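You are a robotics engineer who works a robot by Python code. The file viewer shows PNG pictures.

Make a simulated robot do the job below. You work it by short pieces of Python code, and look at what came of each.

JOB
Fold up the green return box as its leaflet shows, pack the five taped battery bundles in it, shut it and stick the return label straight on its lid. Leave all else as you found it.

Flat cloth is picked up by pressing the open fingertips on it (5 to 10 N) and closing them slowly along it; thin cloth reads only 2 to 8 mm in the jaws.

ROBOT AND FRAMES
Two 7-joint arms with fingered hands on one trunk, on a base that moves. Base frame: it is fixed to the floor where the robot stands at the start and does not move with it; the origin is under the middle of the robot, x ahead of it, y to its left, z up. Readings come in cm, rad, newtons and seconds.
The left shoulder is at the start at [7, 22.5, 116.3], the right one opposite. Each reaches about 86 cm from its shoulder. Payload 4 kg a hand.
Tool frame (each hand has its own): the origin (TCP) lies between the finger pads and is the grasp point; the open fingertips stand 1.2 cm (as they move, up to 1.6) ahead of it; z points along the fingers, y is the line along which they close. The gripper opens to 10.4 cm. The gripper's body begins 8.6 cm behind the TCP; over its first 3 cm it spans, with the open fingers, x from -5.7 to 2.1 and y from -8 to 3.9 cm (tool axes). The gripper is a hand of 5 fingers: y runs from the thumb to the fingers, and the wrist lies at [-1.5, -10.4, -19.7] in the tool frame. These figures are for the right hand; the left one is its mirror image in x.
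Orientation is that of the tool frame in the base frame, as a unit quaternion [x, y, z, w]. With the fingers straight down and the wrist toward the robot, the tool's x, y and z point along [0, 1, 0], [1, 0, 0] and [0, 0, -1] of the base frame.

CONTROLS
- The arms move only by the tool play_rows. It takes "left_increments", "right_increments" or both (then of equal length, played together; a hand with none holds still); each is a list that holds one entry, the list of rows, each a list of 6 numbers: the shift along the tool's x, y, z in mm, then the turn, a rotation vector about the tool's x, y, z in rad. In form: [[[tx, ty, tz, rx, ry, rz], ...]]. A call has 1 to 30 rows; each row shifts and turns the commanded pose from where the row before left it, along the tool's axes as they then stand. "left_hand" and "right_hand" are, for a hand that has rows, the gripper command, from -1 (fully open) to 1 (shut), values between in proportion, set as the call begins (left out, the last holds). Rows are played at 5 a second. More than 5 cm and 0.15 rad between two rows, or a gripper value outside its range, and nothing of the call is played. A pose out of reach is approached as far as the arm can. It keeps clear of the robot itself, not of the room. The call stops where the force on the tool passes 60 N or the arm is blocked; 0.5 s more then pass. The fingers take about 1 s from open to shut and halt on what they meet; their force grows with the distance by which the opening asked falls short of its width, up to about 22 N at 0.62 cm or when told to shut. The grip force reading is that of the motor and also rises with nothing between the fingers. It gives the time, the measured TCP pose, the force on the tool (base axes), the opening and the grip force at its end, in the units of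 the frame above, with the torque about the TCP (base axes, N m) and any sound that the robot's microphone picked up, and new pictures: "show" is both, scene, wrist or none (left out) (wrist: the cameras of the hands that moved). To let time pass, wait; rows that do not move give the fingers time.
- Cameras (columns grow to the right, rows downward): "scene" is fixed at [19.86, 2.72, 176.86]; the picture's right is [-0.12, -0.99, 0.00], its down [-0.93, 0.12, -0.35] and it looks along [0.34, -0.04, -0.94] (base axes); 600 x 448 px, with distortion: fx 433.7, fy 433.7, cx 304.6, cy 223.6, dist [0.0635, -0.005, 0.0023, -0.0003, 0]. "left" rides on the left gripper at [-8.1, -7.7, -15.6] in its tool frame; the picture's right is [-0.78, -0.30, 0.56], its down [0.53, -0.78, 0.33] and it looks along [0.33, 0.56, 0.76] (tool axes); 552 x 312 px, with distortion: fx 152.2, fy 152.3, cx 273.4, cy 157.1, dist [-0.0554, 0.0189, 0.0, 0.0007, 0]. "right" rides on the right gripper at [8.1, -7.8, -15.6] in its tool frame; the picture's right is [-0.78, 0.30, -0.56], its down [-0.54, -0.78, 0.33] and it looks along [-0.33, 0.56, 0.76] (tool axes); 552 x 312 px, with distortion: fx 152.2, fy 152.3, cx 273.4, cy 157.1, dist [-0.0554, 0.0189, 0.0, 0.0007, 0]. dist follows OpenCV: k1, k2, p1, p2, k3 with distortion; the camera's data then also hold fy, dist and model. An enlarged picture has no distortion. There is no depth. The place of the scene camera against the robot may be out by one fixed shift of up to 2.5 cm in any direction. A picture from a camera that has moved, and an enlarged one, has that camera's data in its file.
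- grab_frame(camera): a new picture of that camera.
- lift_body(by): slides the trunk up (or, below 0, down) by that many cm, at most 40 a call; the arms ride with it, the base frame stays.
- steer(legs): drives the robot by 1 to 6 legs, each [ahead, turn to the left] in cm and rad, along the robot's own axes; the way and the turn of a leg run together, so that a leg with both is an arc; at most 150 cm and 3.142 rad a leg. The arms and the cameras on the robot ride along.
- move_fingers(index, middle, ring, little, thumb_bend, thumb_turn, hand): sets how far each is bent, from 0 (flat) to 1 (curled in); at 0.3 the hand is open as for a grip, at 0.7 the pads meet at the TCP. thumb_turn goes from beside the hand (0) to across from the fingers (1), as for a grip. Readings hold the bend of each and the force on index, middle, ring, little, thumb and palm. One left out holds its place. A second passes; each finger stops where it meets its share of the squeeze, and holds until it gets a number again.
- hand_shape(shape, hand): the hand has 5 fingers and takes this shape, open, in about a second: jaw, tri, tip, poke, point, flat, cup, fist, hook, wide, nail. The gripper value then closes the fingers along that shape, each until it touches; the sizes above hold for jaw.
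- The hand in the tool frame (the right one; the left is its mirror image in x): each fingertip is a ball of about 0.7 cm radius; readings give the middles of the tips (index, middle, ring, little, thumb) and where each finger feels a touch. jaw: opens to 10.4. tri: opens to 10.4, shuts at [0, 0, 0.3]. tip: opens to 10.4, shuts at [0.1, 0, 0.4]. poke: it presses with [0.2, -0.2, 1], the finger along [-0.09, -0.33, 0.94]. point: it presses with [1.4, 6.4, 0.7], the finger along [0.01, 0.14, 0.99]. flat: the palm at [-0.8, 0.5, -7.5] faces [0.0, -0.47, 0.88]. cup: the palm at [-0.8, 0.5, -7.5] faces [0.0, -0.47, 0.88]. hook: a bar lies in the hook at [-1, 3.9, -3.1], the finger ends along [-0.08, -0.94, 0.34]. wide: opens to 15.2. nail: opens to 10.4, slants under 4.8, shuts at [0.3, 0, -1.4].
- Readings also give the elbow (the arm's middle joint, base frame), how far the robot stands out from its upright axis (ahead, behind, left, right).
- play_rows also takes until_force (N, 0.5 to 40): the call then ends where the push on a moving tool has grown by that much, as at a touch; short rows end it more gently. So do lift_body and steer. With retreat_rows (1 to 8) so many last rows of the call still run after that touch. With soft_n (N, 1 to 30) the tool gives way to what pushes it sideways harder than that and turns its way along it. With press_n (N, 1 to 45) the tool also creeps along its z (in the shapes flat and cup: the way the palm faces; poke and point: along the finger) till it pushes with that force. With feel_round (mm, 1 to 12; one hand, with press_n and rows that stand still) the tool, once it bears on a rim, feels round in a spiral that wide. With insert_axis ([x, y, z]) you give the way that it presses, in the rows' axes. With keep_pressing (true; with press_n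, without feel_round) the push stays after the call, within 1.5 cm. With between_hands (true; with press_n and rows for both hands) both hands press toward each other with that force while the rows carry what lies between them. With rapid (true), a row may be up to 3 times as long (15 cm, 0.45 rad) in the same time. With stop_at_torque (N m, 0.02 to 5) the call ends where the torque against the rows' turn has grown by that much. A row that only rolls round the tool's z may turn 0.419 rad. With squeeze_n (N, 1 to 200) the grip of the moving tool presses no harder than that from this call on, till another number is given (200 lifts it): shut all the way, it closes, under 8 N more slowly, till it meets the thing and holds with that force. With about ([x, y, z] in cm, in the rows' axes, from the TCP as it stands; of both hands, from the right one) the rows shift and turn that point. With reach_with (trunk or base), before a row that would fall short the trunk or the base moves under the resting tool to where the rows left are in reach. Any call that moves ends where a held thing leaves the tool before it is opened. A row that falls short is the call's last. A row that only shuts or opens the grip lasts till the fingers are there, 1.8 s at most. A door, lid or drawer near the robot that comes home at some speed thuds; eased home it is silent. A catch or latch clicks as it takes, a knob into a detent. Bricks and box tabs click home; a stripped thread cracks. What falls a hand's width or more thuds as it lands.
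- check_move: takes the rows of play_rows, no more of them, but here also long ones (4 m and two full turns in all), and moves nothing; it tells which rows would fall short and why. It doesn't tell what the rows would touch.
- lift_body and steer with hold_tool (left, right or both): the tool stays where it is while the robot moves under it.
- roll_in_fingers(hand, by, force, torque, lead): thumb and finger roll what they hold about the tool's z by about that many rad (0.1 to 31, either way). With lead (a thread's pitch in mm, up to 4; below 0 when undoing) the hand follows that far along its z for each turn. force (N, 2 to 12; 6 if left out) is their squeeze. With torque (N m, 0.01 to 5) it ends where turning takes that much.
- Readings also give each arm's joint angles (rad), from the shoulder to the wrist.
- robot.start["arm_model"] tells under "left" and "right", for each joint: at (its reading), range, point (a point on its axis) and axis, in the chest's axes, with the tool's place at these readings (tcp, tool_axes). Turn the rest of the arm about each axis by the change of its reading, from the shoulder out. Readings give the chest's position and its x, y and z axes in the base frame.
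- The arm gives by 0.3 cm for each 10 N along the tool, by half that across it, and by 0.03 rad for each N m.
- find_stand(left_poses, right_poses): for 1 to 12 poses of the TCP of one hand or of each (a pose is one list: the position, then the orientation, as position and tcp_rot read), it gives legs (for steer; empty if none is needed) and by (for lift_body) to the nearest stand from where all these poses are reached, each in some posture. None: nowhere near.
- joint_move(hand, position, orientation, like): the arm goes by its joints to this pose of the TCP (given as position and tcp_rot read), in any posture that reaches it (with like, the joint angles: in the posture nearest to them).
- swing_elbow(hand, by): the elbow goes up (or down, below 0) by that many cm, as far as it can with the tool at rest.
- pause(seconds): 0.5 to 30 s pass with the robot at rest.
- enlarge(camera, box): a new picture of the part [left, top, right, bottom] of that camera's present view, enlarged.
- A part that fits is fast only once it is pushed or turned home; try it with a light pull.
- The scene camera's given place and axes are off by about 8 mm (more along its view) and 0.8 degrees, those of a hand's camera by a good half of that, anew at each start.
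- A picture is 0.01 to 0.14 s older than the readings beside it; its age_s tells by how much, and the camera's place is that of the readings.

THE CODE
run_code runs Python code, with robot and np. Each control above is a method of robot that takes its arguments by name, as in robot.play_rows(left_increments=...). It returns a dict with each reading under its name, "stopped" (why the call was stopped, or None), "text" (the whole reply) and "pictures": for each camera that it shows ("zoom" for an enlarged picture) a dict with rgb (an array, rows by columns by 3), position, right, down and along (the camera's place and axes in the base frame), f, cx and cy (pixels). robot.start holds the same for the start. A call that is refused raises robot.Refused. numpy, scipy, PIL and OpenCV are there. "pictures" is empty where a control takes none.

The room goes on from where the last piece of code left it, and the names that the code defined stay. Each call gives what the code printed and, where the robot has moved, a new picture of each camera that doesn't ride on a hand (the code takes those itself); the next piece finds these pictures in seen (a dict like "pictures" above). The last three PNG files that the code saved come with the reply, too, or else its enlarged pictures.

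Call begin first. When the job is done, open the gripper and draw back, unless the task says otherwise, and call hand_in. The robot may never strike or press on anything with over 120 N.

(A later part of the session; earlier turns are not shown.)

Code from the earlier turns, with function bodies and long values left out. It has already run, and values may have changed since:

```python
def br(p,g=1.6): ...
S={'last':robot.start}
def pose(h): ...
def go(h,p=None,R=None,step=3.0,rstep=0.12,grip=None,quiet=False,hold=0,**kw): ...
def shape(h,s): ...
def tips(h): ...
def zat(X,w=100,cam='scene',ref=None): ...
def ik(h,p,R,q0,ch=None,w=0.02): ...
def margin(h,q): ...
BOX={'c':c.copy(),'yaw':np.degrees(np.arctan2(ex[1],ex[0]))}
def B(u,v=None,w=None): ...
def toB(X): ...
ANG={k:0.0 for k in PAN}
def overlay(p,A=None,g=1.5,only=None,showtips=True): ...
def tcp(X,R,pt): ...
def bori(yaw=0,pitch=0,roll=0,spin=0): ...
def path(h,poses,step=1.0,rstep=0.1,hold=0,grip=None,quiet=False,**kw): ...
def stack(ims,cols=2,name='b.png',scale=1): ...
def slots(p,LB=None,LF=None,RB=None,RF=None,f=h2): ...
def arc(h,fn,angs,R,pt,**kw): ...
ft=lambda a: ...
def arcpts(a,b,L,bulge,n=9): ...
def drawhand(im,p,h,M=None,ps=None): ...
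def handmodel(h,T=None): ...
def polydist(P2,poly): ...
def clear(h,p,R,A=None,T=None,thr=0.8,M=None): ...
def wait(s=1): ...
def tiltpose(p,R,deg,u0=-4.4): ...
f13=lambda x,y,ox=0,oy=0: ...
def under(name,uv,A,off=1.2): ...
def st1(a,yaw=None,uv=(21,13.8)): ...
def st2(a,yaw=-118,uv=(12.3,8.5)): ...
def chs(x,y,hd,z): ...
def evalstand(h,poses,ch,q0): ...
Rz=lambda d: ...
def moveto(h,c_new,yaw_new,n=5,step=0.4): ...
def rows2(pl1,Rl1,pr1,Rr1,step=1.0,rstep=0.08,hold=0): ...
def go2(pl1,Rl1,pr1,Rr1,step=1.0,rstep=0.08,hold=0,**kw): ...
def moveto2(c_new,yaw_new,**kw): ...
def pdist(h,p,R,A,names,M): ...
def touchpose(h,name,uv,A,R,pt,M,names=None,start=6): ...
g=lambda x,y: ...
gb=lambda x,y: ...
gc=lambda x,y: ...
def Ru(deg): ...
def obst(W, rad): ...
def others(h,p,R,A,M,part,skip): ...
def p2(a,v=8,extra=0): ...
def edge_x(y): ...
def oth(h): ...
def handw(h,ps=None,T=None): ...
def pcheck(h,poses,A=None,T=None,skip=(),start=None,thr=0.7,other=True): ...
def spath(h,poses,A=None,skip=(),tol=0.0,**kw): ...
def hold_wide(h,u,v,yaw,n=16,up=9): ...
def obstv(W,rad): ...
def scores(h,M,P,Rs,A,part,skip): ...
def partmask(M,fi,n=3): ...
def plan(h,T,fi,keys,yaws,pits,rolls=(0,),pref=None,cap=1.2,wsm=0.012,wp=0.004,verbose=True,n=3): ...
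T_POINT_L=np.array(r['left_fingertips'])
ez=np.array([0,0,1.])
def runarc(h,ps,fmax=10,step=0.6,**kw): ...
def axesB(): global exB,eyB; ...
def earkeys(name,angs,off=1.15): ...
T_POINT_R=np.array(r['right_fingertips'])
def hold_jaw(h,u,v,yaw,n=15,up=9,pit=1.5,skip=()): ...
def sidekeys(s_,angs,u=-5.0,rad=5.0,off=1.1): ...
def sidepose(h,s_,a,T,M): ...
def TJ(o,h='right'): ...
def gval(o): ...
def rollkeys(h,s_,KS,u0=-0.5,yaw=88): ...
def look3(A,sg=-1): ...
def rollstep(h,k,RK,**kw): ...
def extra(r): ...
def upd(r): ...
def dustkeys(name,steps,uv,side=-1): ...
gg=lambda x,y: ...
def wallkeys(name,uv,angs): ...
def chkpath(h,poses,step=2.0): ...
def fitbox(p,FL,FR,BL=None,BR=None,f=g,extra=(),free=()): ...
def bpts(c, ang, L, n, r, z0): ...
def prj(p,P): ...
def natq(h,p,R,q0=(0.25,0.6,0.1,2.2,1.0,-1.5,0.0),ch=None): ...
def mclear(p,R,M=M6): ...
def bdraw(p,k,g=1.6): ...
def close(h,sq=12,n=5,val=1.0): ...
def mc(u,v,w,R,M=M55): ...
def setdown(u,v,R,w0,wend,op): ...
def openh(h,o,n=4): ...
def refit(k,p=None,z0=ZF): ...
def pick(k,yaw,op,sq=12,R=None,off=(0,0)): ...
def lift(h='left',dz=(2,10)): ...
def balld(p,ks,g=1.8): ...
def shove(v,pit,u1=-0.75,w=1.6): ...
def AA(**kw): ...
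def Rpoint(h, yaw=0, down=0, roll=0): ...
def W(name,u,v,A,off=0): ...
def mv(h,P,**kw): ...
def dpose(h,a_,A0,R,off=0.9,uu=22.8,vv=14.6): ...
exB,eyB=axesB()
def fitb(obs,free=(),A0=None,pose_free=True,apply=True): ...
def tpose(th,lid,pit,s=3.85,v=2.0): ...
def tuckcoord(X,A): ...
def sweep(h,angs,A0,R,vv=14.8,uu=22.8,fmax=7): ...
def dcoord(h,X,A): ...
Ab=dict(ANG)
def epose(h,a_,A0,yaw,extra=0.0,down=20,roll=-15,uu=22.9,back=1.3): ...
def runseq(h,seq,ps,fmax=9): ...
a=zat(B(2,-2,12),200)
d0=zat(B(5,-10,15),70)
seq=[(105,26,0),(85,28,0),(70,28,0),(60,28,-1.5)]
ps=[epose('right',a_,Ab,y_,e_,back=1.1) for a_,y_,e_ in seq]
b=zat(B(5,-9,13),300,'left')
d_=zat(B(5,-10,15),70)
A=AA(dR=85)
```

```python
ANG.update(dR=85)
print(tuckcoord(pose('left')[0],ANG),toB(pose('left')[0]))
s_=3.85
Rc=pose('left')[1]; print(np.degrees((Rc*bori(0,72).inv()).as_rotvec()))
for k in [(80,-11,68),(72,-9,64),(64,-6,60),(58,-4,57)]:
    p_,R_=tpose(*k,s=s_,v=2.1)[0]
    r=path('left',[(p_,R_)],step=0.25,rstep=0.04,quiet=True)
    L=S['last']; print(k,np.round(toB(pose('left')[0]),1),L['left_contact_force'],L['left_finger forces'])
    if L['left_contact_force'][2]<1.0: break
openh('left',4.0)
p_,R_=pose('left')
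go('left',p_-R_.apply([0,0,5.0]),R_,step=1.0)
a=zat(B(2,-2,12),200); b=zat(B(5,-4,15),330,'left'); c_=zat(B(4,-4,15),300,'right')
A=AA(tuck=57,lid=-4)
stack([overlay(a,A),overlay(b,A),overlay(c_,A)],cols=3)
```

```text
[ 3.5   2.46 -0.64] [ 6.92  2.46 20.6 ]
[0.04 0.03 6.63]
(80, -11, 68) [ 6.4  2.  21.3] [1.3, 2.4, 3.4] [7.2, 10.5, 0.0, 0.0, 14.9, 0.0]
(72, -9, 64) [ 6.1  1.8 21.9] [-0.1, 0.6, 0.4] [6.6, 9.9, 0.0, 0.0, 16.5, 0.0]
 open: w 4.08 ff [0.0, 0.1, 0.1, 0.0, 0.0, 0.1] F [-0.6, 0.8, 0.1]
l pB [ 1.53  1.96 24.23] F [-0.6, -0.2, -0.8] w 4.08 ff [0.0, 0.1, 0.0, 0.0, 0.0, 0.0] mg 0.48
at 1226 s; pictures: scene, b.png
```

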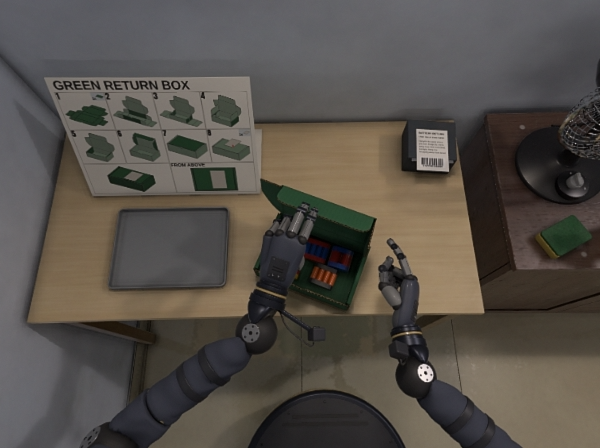

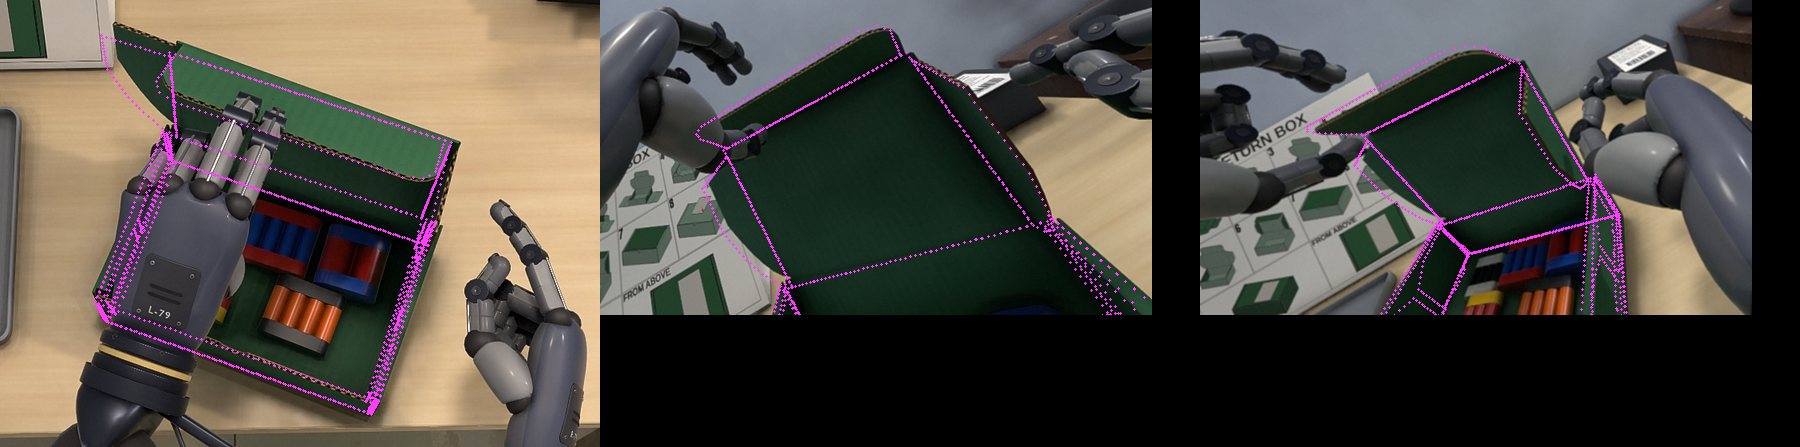

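```python
ANG.update(tuck=60,lid=-5)
mv('left',[(B(-3,8,25),bori(-5,45)),(B(-4,26,20),bori(-10,25))],step=2.5)
Rq=bori(30,25)
def ptip(h,X,R): return (tcp(X,R,(T_POINT_R if h=='right' else T_POINT_L)[0]),R)
p_,R_=pose('right')
P=[(p_-eyB*5+ez*2-exB*2,R_),ptip('right',B(-9,-15,12),Rq),ptip('right',B(-9.6,-9.8,8),Rq),ptip('right',B(-9.4,-9.8,3.6),Rq)]
mv('right',P,step=2.0)
a=zat(B(0,0,8),190)
stack([overlay(a,ANG),overlay(zat(B(-6,-8,4),240,'right'),ANG)],cols=2)
```

```text
l pB [-3.75 25.9  19.91] F [0.1, -0.1, -0.7] w 4.08 ff [0.0, 0.1, 0.0, 0.0, 0.0, 0.1] mg 0.61 
r pB [-13.81 -13.97   1.18] F [-0.2, 0.2, -0.3] w 0.01 ff [0.0, 0.0, 0.0, 0.0, 0.0, 0.0] mg 0.40
at 1235 s; pictures: scene, b.png
```

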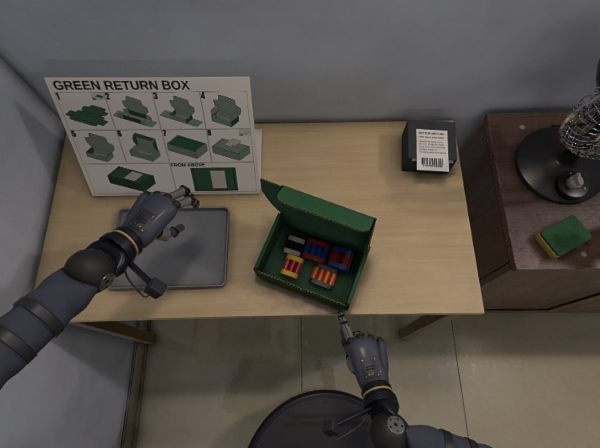

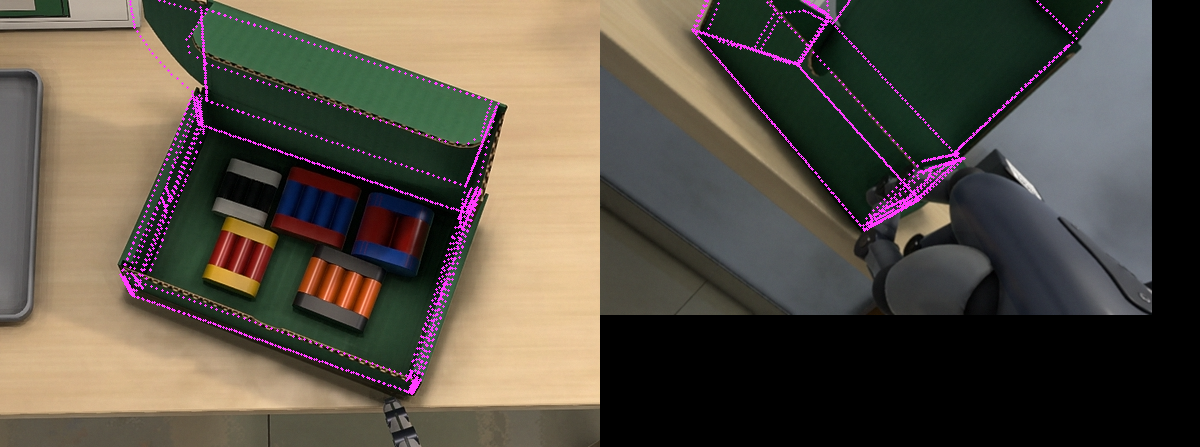

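```python
P=[ptip('right',B(-8.2,-9.9,3.6),Rq),ptip('right',B(-5.5,-10.9,3.6),Rq),ptip('right',B(-2.7,-11.5,3.6),Rq)]
r=path('right',P,step=0.5,until_force=6)
p_,R_=pose('right')
go('right',p_-exB*2.0+ez*0.5,R_,step=1.0)
a=zat(B(0,0,8),200)
stack([br(a),br(zat(B(0,0,10),300,'left')),br(zat(B(0,0,10),330,'right'))],cols=3)
```

```text
r pB [ -6.97 -15.54   0.8 ] F [-1.0, 0.5, 0.1] w 9.57 ff [1.3, 0.0, 0.0, 0.2, 0.0, 0.0] mg 0.47 [[1.07, 6.84, 0.51], None, None, None, None]
r pB [ -8.95 -15.46   1.29] F [-0.2, 0.2, -0.4] w 9.57 ff [0.0, 0.0, 0.0, 0.0, 0.1, 0.1] mg 0.42
at 1239 s; pictures: scene, b.png
```

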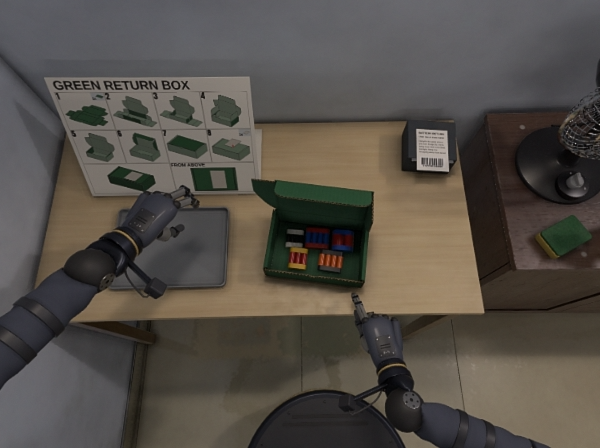

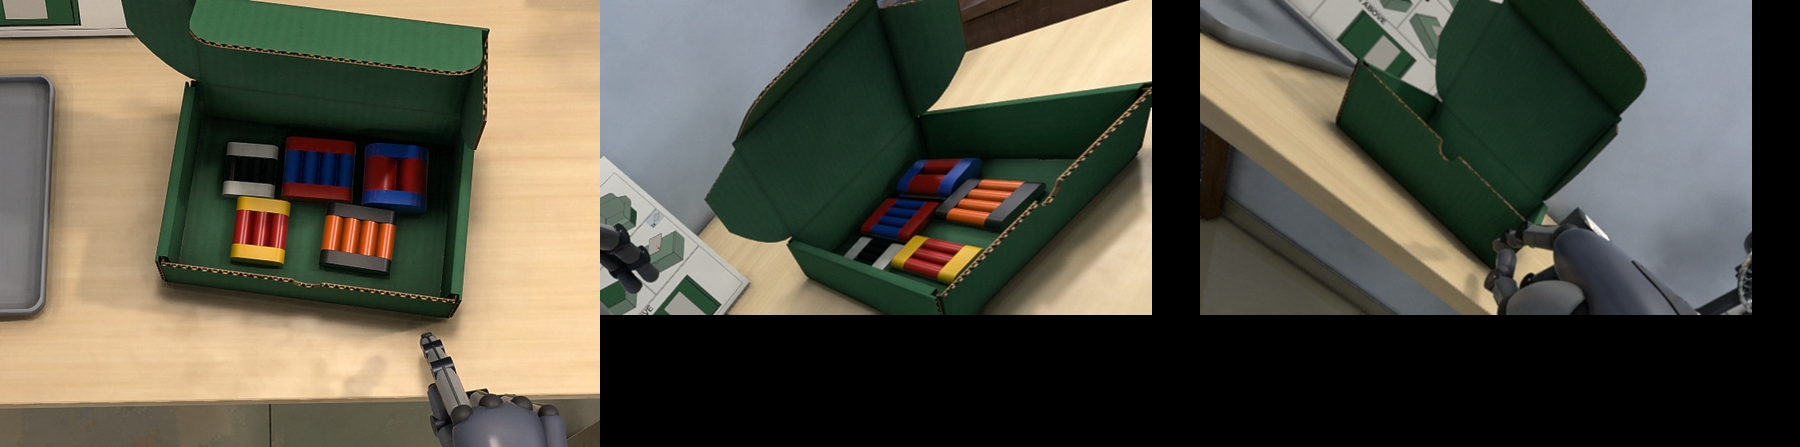

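```python
p_,R_=pose('right')
go('right',p_-exB*3-eyB*6+ez*12,R_,step=2.5)
a=zat(B(5,0,12),210); b=zat(B(5,0,13),340,'left'); c_=zat(B(5,0,13),300,'right')
stack([br(a),br(b),br(c_)],cols=3)
```

```text
r pB [-11.52 -20.85  11.78] F [-0.1, -0.9, -0.4] w 9.57 ff [0.1, 0.0, 0.0, 0.0, 0.0, 0.1] mg 0.00 
  right hand out of reach, approached as far as the arm can row 6 (row 6: joint 4 at its end (1 is at the shoulder); short by 1.9 cm and 0.0 rad)
at 1241 s; pictures: scene, b.png
```

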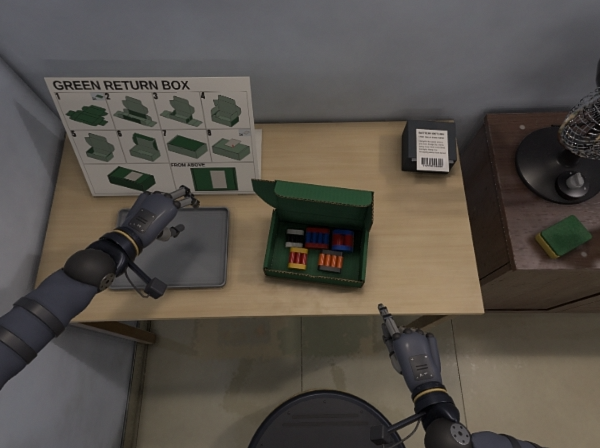

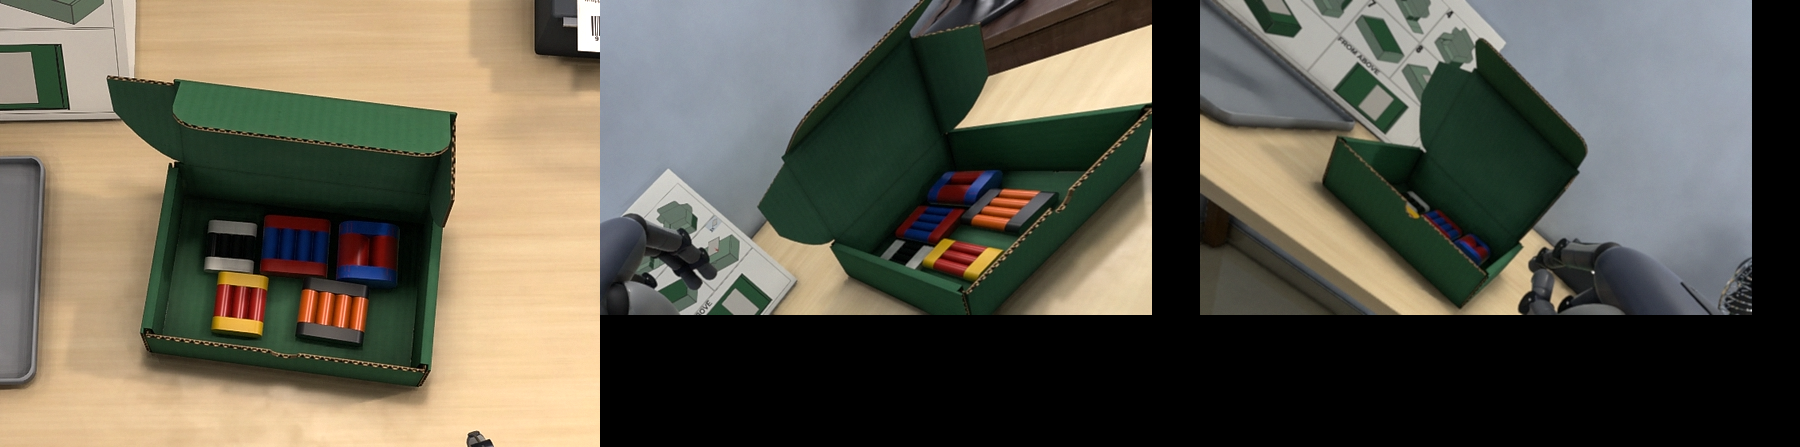

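```python
BOX['c']=np.array([50,-2,76.17]); BOX['yaw']=-13
obs=[(a,'dL',(25,15.8),107,76),(a,'dL',(19.8,15.8),113,112),(a,'lid',(27.8,10.05),175,80),(a,'lid',(27.8,-10.05),456,114),
(a,'soL',(7.25,17.8),169,163),(a,'soL',(-7.25,17.8),142,333),(a,'soR',(-7.25,-17.8),430,371),(a,'tuck',(33.6,7.7),207,130),(a,'tuck',(33.6,-7.7),418,154),(a,'dR',(25,-15.8),452,198),(a,'dR',(19.8,-15.8),445,223),
(b,'dL',(25,15.8),158,205),(b,'soL',(7.25,17.8),232,246),(b,'soL',(-7.25,17.8),364,295),(b,'dR',(25,-15.8),379,27),(b,'dR',(19.8,-15.8),387,73),(b,'lid',(27.8,10.05),183,157),
(c_,'soL',(-7.25,17.8),137,139),(c_,'soL',(7.25,17.8),226,150),(c_,'soR',(-7.25,-11.15),262,307),(c_,'dL',(25,15.8),238,62),(c_,'lid',(27.8,-10.05),380,171)]
A1=fitb(obs,('lid','dR','dL','tuck'),AA())
ANG.update(A1)
stack([overlay(a,A1),overlay(b,A1),overlay(c_,A1)],cols=3)
q0=np.array([0.5,0.2,-0.8,2.0,-0.5,-1.3,0.8])
for th,lid,pit in ((60,-5,55),(80,-9,66),(100,-12,76)):
    p_,R_=tpose(th,lid,pit,s=3.9,v=-2.2)[0]
    q,e=ik('right',p_,R_,np.array(S['last']['right_joint angles'])); print(np.round(q,2),round(float(margin('right',q).min()),2),round(e,2))
```

```text
fit [ 50.02  -2.82 -13.75  -4.44  87.16 -11.38  61.34] res cm [0.19 0.17 0.21 0.13 0.43 0.38 0.22 0.65 0.27 0.37 0.7  0.16 0.61 0.92
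 1.   0.11 0.53 0.76 1.2  0.3  0.46 0.4 ]
[ 0.6   0.14 -1.03  1.7  -0.9  -1.26  1.27] 0.54 0.0
[ 0.56  0.14 -1.06  1.57 -1.2  -1.18  1.49] 0.54 0.0
[ 0.48  0.09 -1.    1.4  -1.55 -1.11  1.74] 0.49 0.0
at 1241 s; pictures: b.png
```

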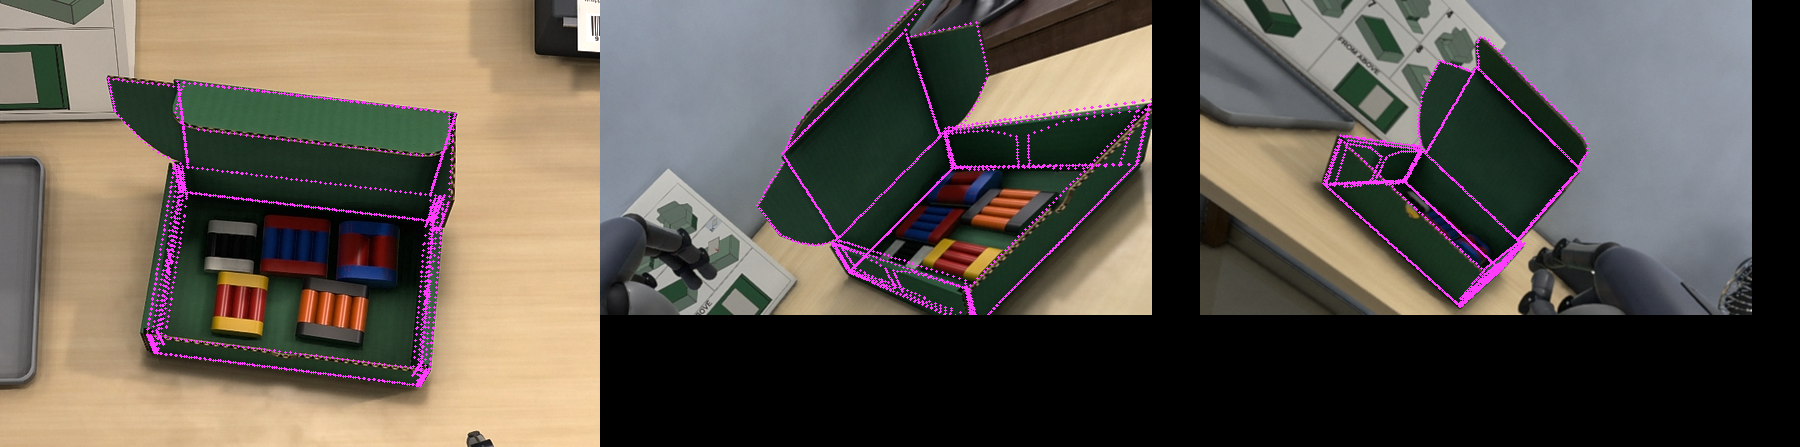

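```python
p_,R_=pose('right')
go('right',B(-9,-14,16),bori(10,35),step=2.5)
shape('right','tri'); openh('right',4.0)
(pT,RT),_=tpose(61,-4.4,57,s=3.9,v=-2.0)
pre=pT-RT.apply([0,0,5.5])
mv('right',[(B(-6,-6,22),bori(0,50)),(pre,RT)],step=2.5)
mv('right',[(pT,RT)],step=0.8,until_force=3)
stack([overlay(zat(pT,150),ANG),overlay(zat(pT,120,'left'),ANG),overlay(zat(pT,200,'right'),ANG)],cols=3)
print([tuckcoord(np.array(t),ANG) for t in tips('right')])
```

```text
r pB [ -8.94 -13.74  15.88] F [0.5, -0.8, -0.1] w 9.57 ff [0.0, 0.1, 0.0, 0.1, 0.1, 0.0] mg 0.19 
 open: w 3.83 ff [0.0, 0.0, 0.0, 0.0, 0.1, 0.0] F [0.5, 0.5, 0.1]
r pB [ 0.42 -2.03 25.84] F [-0.6, -0.2, 0.8] w 3.83 ff [0.0, 0.0, 0.1, 0.1, 0.0, 0.0] mg 0.54 
  clearance {'ring-tuck': 0.6}
r pB [ 5.21 -2.21 22.38] F [-0.3, -0.3, 0.2] w 3.83 ff [0.1, 0.0, 0.0, 0.1, 0.1, 0.0] mg 0.55 
[array([ 3.25, -1.22,  2.45]), array([ 3.31, -3.1 ,  2.61]), array([ 9.11, -4.68, -0.87]), array([ 9.77, -5.92, -0.92]), array([ 3.28, -2.17, -3.06])]
at 1250 s; pictures: scene, b.png
```

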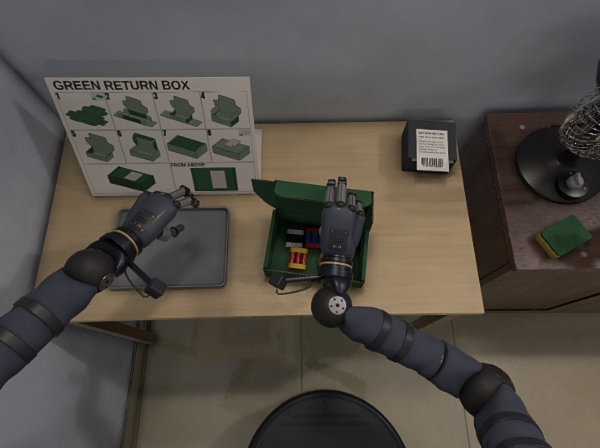

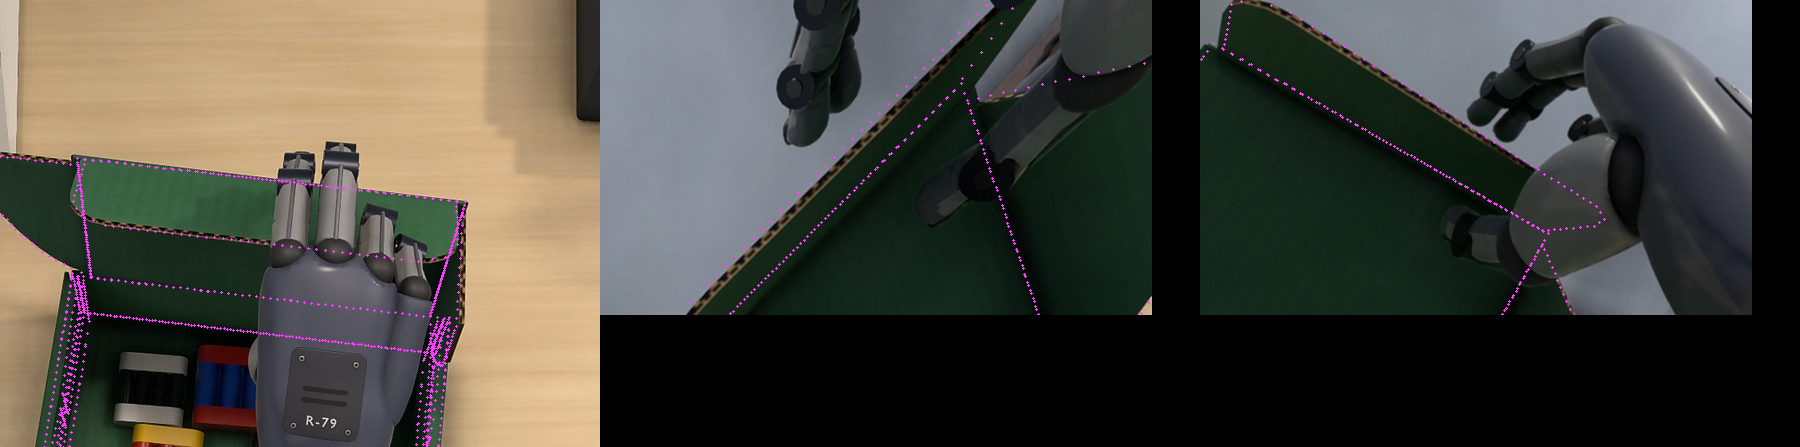

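```python
openh('right',1.2,3)
close('right',7,n=6)
close('right',14,n=3)
s_=3.65
for k in [(68,-6,60),(76,-8,64),(84,-10,68),(92,-11,72),(99,-12,76)]:
    p_,R_=tpose(*k,s=s_,v=-2.15)[0]
    r=path('right',[(p_,R_)],step=0.25,rstep=0.04,quiet=True)
    L=S['last']; print(k,np.round(toB(pose('right')[0]),1),L['right_contact_force'],L['right_finger forces'])
    if np.linalg.norm(L['right_contact_force'])>18: break
A=tpose(*k)[1]
a=zat(B(5,0,12),210); b=zat(B(5,0,16),260,'left'); c_=zat(B(5,6,15),330,'right')
stack([overlay(a,A),overlay(b,A),overlay(c_,A)],cols=3)
```

```text
open: w 0.8 ff [0.1, 0.1, 0.1, 0.0, 0.0, 0.0] F [0.4, 0.5, 0.1]
 close: w 0.2 ff [2.5, 2.1, 0.0, 0.0, 5.6, 0.0] F [-0.3, -0.1, -0.2] tips [[0.95, 0.67, 0.52], [-0.78, 0.57, 0.42], [-2.51, -0.68, -6.25], [-3.59, -0.71, -6.89], [0.0, -0.84, 0.23]]
 close: w 0.26 ff [5.2, 5.2, 0.0, 0.1, 11.2, 0.0] F [0.1, 0.2, 0.6] tips [[0.76, 0.64, 0.31], [-0.9, 0.6, 0.29], [-2.43, -0.53, -6.49], [-3.64, -0.54, -7.14], [0.01, -0.63, 0.23]]
(68, -6, 60) [ 5.4 -2.  22.4] [-0.2, -1.2, 0.6] [5.7, 5.8, 0.0, 0.0, 11.4, 0.1]
(76, -8, 64) [ 5.8 -2.  21.7] [-0.7, 0.9, 3.8] [6.3, 7.0, 0.1, 0.0, 10.8, 0.0]
(84, -10, 68) [ 6.2 -2.1 21.4] [-0.1, 2.1, 3.2] [6.6, 7.3, 0.0, 0.0, 10.6, 0.0]
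(92, -11, 72) [ 6.4 -2.1 21.1] [0.8, 3.1, 5.9] [7.3, 8.4, 0.0, 0.1, 10.7, 0.0]
(99, -12, 76) [ 6.6 -2.1 20.4] [-0.6, 3.3, 7.1] [8.0, 9.3, 0.1, 0.1, 10.8, 0.0]
at 1259 s; pictures: scene, b.png
```

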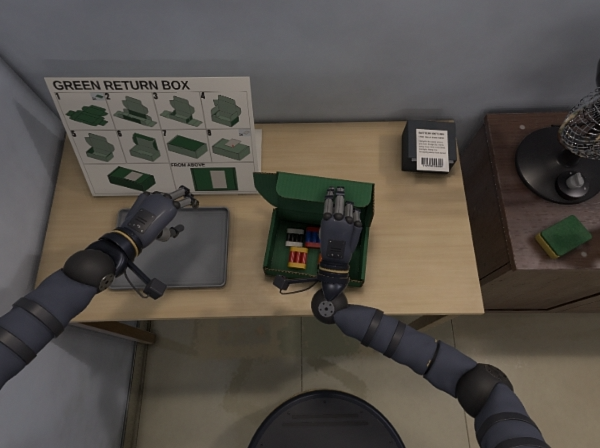

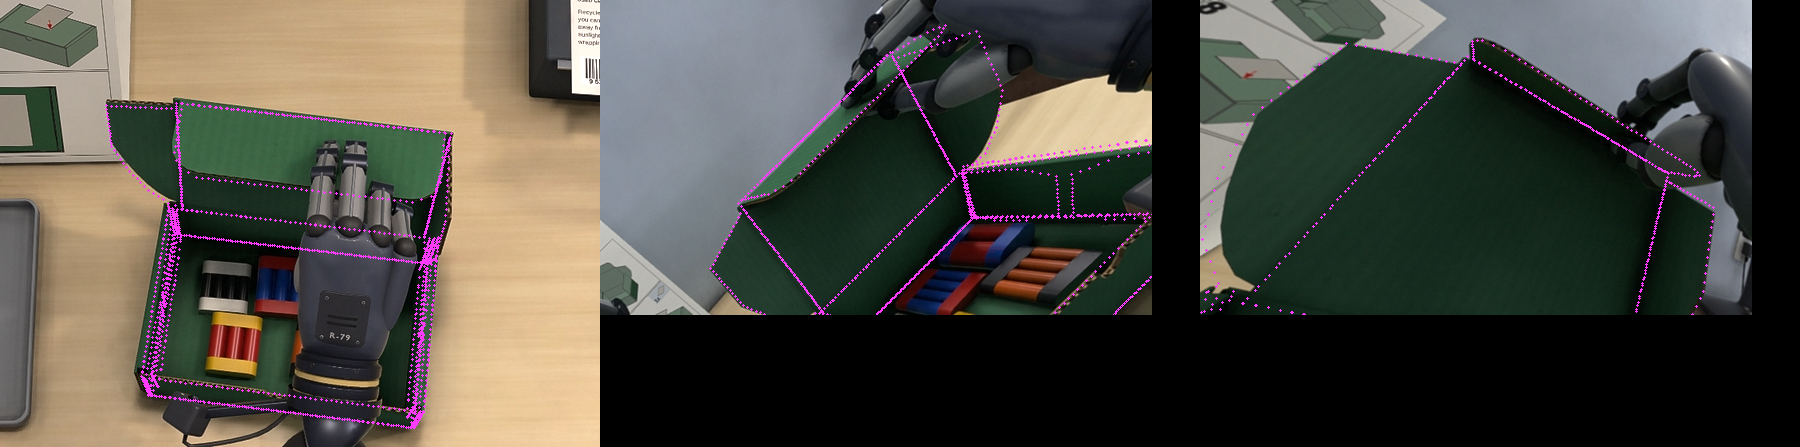

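```python
ANG.update(tuck=95,lid=-12.5,dL=-11); Ab=dict(ANG)
BOX['c']=BOX['c']+eyB*0.15
shape('left','point')
RL=Rpoint('left',10,20,-15)
print(np.round(RL.as_matrix(),2))
p0,_=dpose('left',-11,Ab,RL,off=2.0,vv=14.7)
P=[(p0+eyB*11+ez*2-exB*3,RL),(p0+eyB*4.5-exB*0.3,RL),(p0,RL)]
r=mv('left',P,A=Ab,step=2.0)
a=zat(B(7,12,15),110); b=zat(B(7,12,15),260,'left'); c_=zat(B(7,12,15),300,'right')
stack([overlay(a,Ab),overlay(b,Ab),overlay(c_,Ab)],cols=3)
print(dcoord('left',np.array(tips('left')[0]),Ab),S['last']['left_joint angles'])
```

```text
[[ 0.28  0.96 -0.06]
 [ 0.31 -0.15 -0.94]
 [-0.91  0.24 -0.34]]
  clearance {'idx-dL': 0.2}
l pB [ 6.13 14.19 11.92] F [0.3, 0.3, -0.7] w 0.0 ff [0.2, 0.1, 0.0, 0.0, 0.0, 0.0] mg 0.53 
[9.27 4.6  1.93] [0.634, 0.527, -0.621, 0.979, 2.337, -0.761, -0.548]
at 1265 s; pictures: scene, b.png
```

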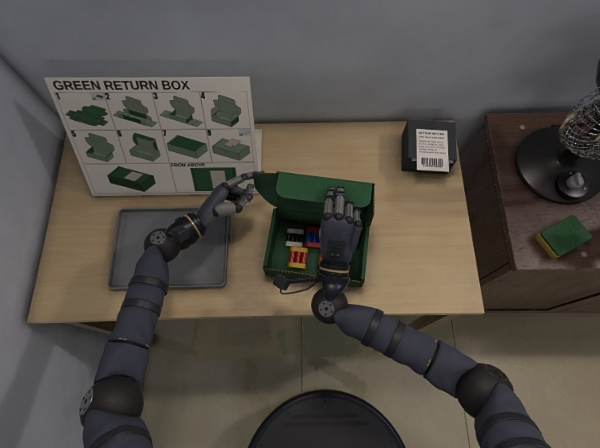

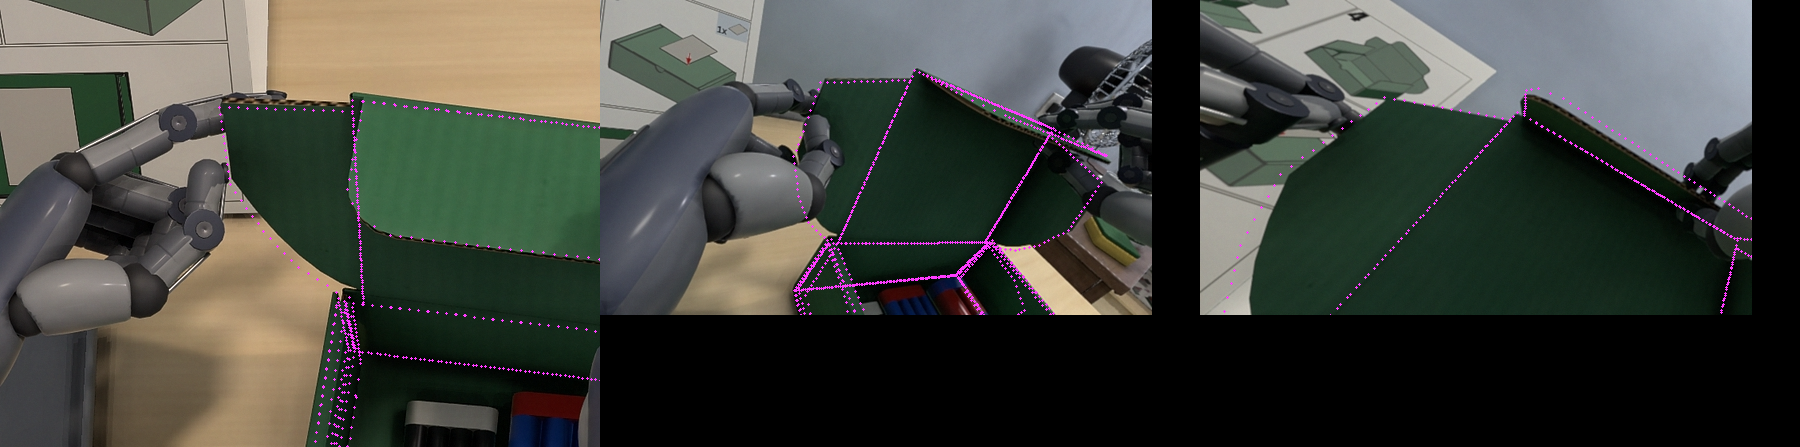

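```python
seq=[(-11,10,0),(-3,12,0),(5,16,0),(12,24,0),(18,34,0.1),(25,43,0.25),(33,45,0.45)]
ps=[epose('left',a_,Ab,y_,e_) for a_,y_,e_ in seq]
allp=ps+[epose('left',a_,Ab,y_,0.3) for a_,y_ in ((52,45),(72,42),(92,33),(121,24))]
print(chkpath('left',allp), pcheck('left',allp,A=AA(dL=0),skip=('dL',),thr=1.5))
runseq('left',seq,ps)
A=AA(dL=35)
a=zat(B(2,2,12),200); b=zat(B(5,10,13),330,'right'); d_=zat(B(7,13,15),70)
stack([overlay(a,A),overlay(b,A),overlay(d_,A)],cols=3)
```

```text
every row is in reach {}
(-11, 10, 0) F uvw [-0.3  0.1  0.2] [0.1, 0.0, 0.0, 0.0, 0.1, 0.0] other [-0.8  3.1  5.2] None
(-3, 12, 0) F uvw [1.3 0.3 0.9] [1.0, 0.0, 0.0, 0.2, 0.1, 0.1] other [-1.6  1.2  5.3] None
(5, 16, 0) F uvw [ 1.6  0.6 -0.1] [0.4, 0.0, 0.0, 0.2, 0.0, 0.0] other [-0.4  1.7  5.9] None
(12, 24, 0) F uvw [ 0.3  0.9 -0.6] [0.6, 0.0, 0.1, 0.0, 0.0, 0.0] other [-0.9  2.4  5.7] None
(18, 34, 0.1) F uvw [0.1 0.7 0.8] [1.4, 0.0, 0.0, 0.0, 0.0, 0.0] other [-1.5  1.8  5.5] None
(25, 43, 0.25) F uvw [-0.   3.9  0. ] [3.3, 0.0, 0.0, 0.0, 0.1, 0.0] other [-0.7  0.3  5.3] None
(33, 45, 0.45) F uvw [-0.2  4.8  0.3] [3.8, 0.1, 0.1, 0.1, 0.1, 0.0] other [-0.9 -0.4  5.4] None
at 1274 s; pictures: scene, b.png
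```

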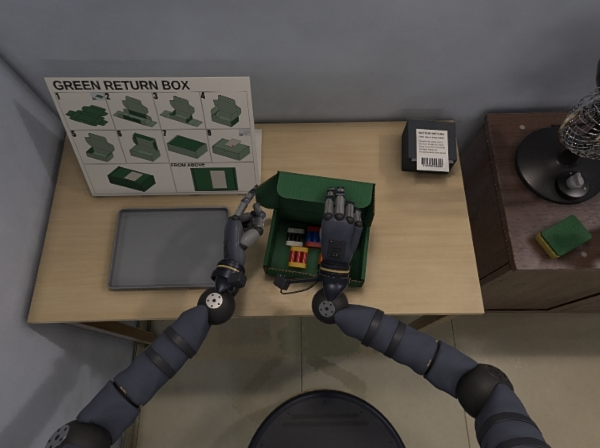

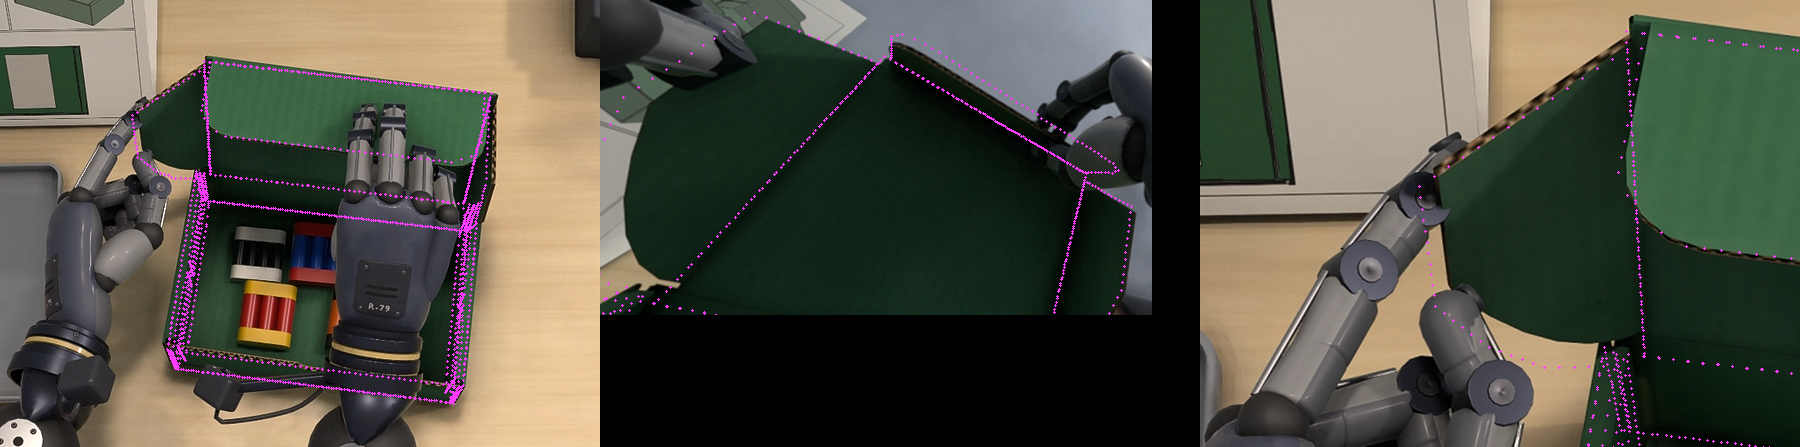

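```python
seq=[(42,45,0.55),(52,45,0.6),(62,45,0.5),(72,42,0.4),(82,38,0.3),(92,33,0.3),(102,28,0.3),(112,24,0.3)]
ps=[epose('left',a_,Ab,y_,e_,back=1.4) for a_,y_,e_ in seq]
runseq('left',seq,ps)
A=AA(dL=115)
a=zat(B(2,2,12),200); b=zat(B(5,8,13),300,'right'); d_=zat(B(7,9,15),70)
stack([overlay(a,A),overlay(b,A),overlay(d_,A)],cols=3)
```

```text
(42, 45, 0.55) F uvw [0.2 3.1 0.8] [2.6, 0.1, 0.0, 0.0, 0.1, 0.0] other [-0.6 -0.1  4.5] None
(52, 45, 0.6) F uvw [-0.1  2.4  1. ] [2.1, 0.0, 0.0, 0.0, 0.1, 0.0] other [-0.9  1.   4.8] None
(62, 45, 0.5) F uvw [2.4 2.5 0. ] [2.3, 0.0, 0.0, 0.0, 0.0, 0.0] other [-1.8  0.5  4.9] None
(72, 42, 0.4) F uvw [2.7 1.8 0. ] [2.5, 0.1, 0.1, 0.0, 0.0, 0.1] other [-2.1 -0.8  5.2] None
(82, 38, 0.3) F uvw [0.7 1.4 0.6] [2.2, 0.0, 0.0, 0.0, 0.0, 0.0] other [-2.5 -1.6  5.5] None
(92, 33, 0.3) F uvw [ 1.1  1.3 -0.8] [2.1, 0.0, 0.0, 0.1, 0.0, 0.0] other [-0.7 -0.7  4.8] None
(102, 28, 0.3) F uvw [ 0.3  1.9 -0.3] [1.6, 0.0, 0.1, 0.0, 0.1, 0.0] other [-0.6 -0.5  4.7] None
(112, 24, 0.3) F uvw [-1.3  2.1 -0.4] [1.9, 0.0, 0.0, 0.0, 0.1, 0.1] other [ 0.1 -0.2  5.4] None
at 1281 s; pictures: scene, b.png
```

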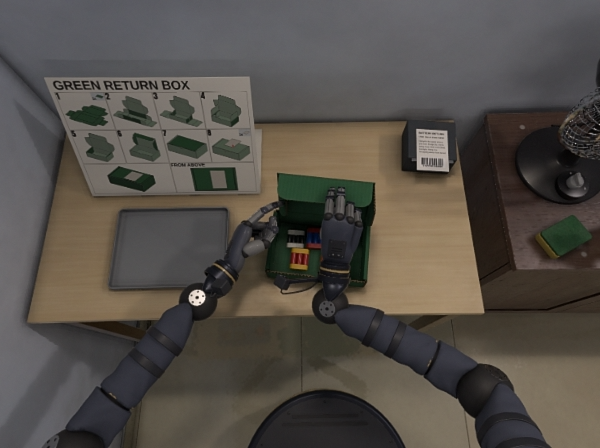

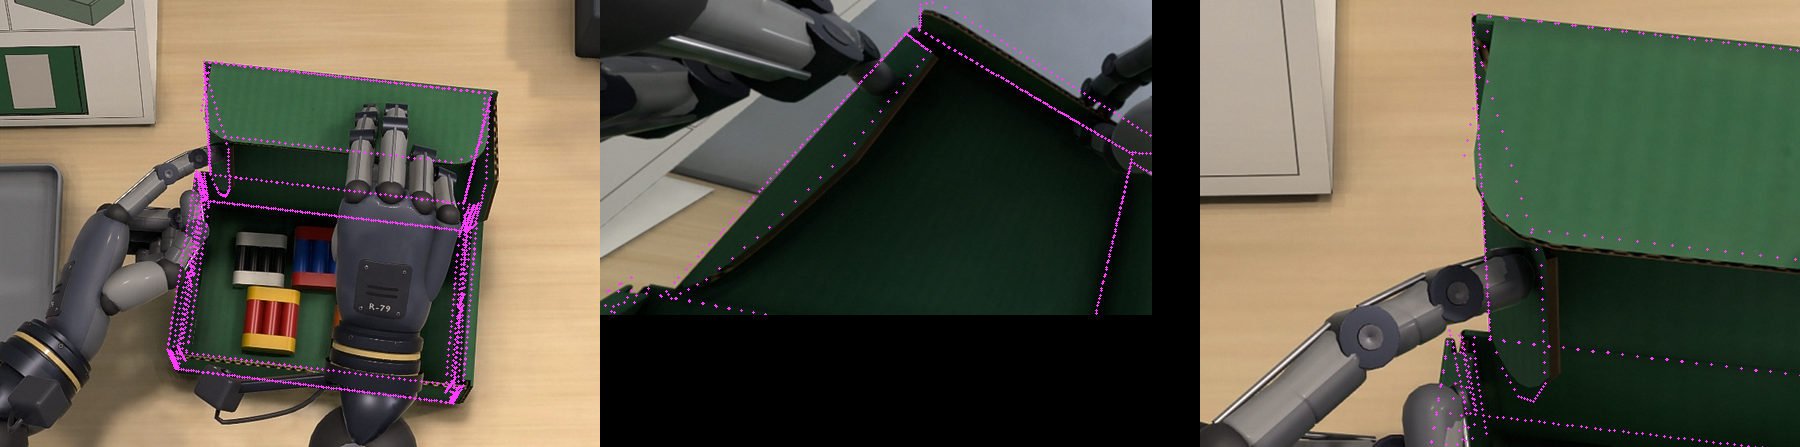

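```python
seq=[(100,26,0),(85,28,0),(70,28,0),(60,28,-1.2)]
ps=[epose('left',a_,Ab,y_,e_,back=1.4) for a_,y_,e_ in seq]
runseq('left',seq,ps)
wait(2)
A=AA(dL=82)
a=zat(B(2,2,12),200); b=zat(B(5,8,13),300,'right'); d_=zat(B(7,9,15),70); e_=zat(B(6,8,13),260,'left')
stack([br(a),br(b),br(d_),br(e_)],cols=2)
```

```text
(100, 26, 0) F uvw [-0.9  1.1  0.1] [0.9, 0.1, 0.0, 0.0, 0.0, 0.0] other [-0.3  0.7  5.3] None
(85, 28, 0) F uvw [ 0.   0.8 -1.4] [0.3, 0.0, 0.0, 0.1, 0.1, 0.0] other [-0.1 -0.3  4.4] None
(70, 28, 0) F uvw [0.6 0.2 0.2] [0.1, 0.1, 0.0, 0.0, 0.0, 0.1] other [-0.4 -0.1  4.5] None
(60, 28, -1.2) F uvw [-0.6  0.3 -1.1] [0.0, 0.1, 0.0, 0.1, 0.0, 0.0] other [-0.7 -0.1  5. ] None
at 1287 s; pictures: scene, b.png
```

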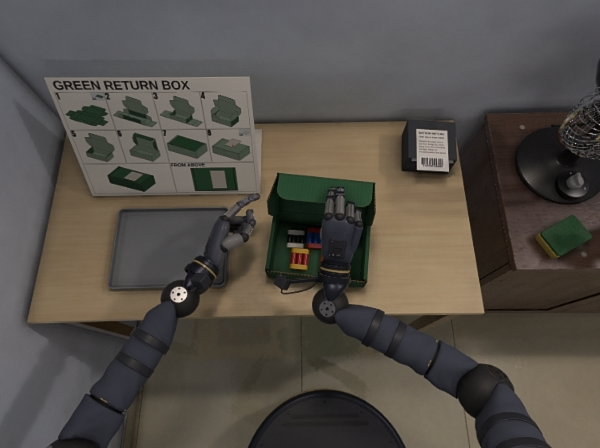

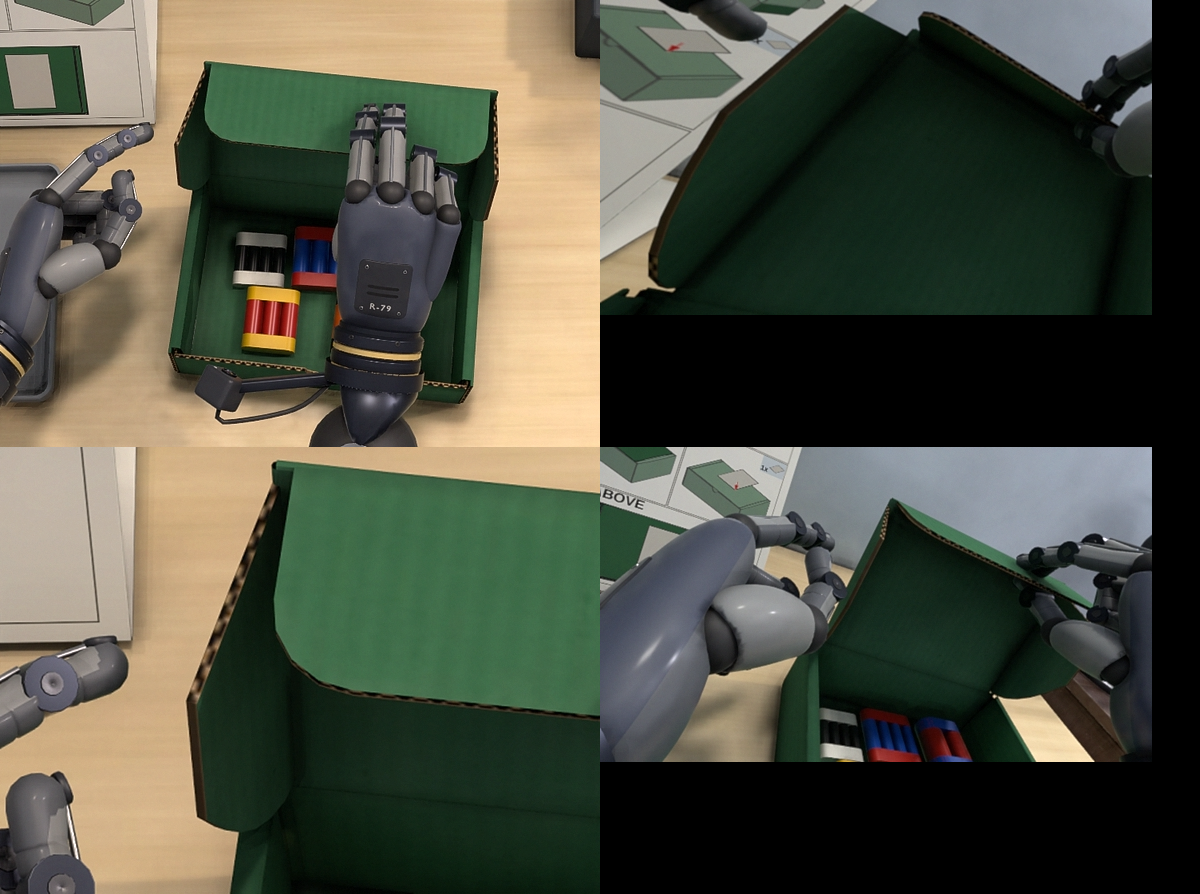

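```python
obs=[(a,'dL',(25,15.8),177,143),(a,'dL',(19.8,15.8),179,184),(a,'lid',(27.8,10.05),206,63),(a,'lid',(27.8,-10.05),496,92),
(a,'soL',(-7.25,17.8),171,349),(a,'soR',(-7.25,-17.8),470,382),(a,'soR',(-7.25,-11.15),462,403),(a,'soL',(-7.25,11.15),175,370),(a,'tuck',(33.6,7.7),236,140),(a,'dR',(25,-15.8),495,180),(a,'dR',(19.8,-15.8),487,217),
(d_,'dL',(25,15.8),193,250),(d_,'dL',(19.8,15.8),200,370),(d_,'lid',(27.8,10.05),275,16),(d_,'back',(13.55,10.05),291,338),
(b,'dL',(25,15.8),246,6),(b,'dL',(19.8,15.8),125,108),(b,'lid',(27.8,10.05),316,32),
(e_,'lid',(27.8,10.05),293,53),(e_,'back',(13.55,-10.05),390,246)]
A1=fitb(obs,('lid','dR','dL','tuck','back'),AA(dL=80))
stack([overlay(a,A1),overlay(b,A1),overlay(d_,A1),overlay(e_,A1)],cols=2)
```

```text
fit [ 50.    -3.08 -13.37 -12.92  83.53  74.44 107.08  89.63] res cm [0.08 0.14 0.34 0.18 0.18 0.18 0.3  0.46 0.32 0.13 0.34 0.05 0.11 0.35
 0.33 0.22 0.13 0.12 0.1  0.58]
at 1287 s; pictures: b.png
```

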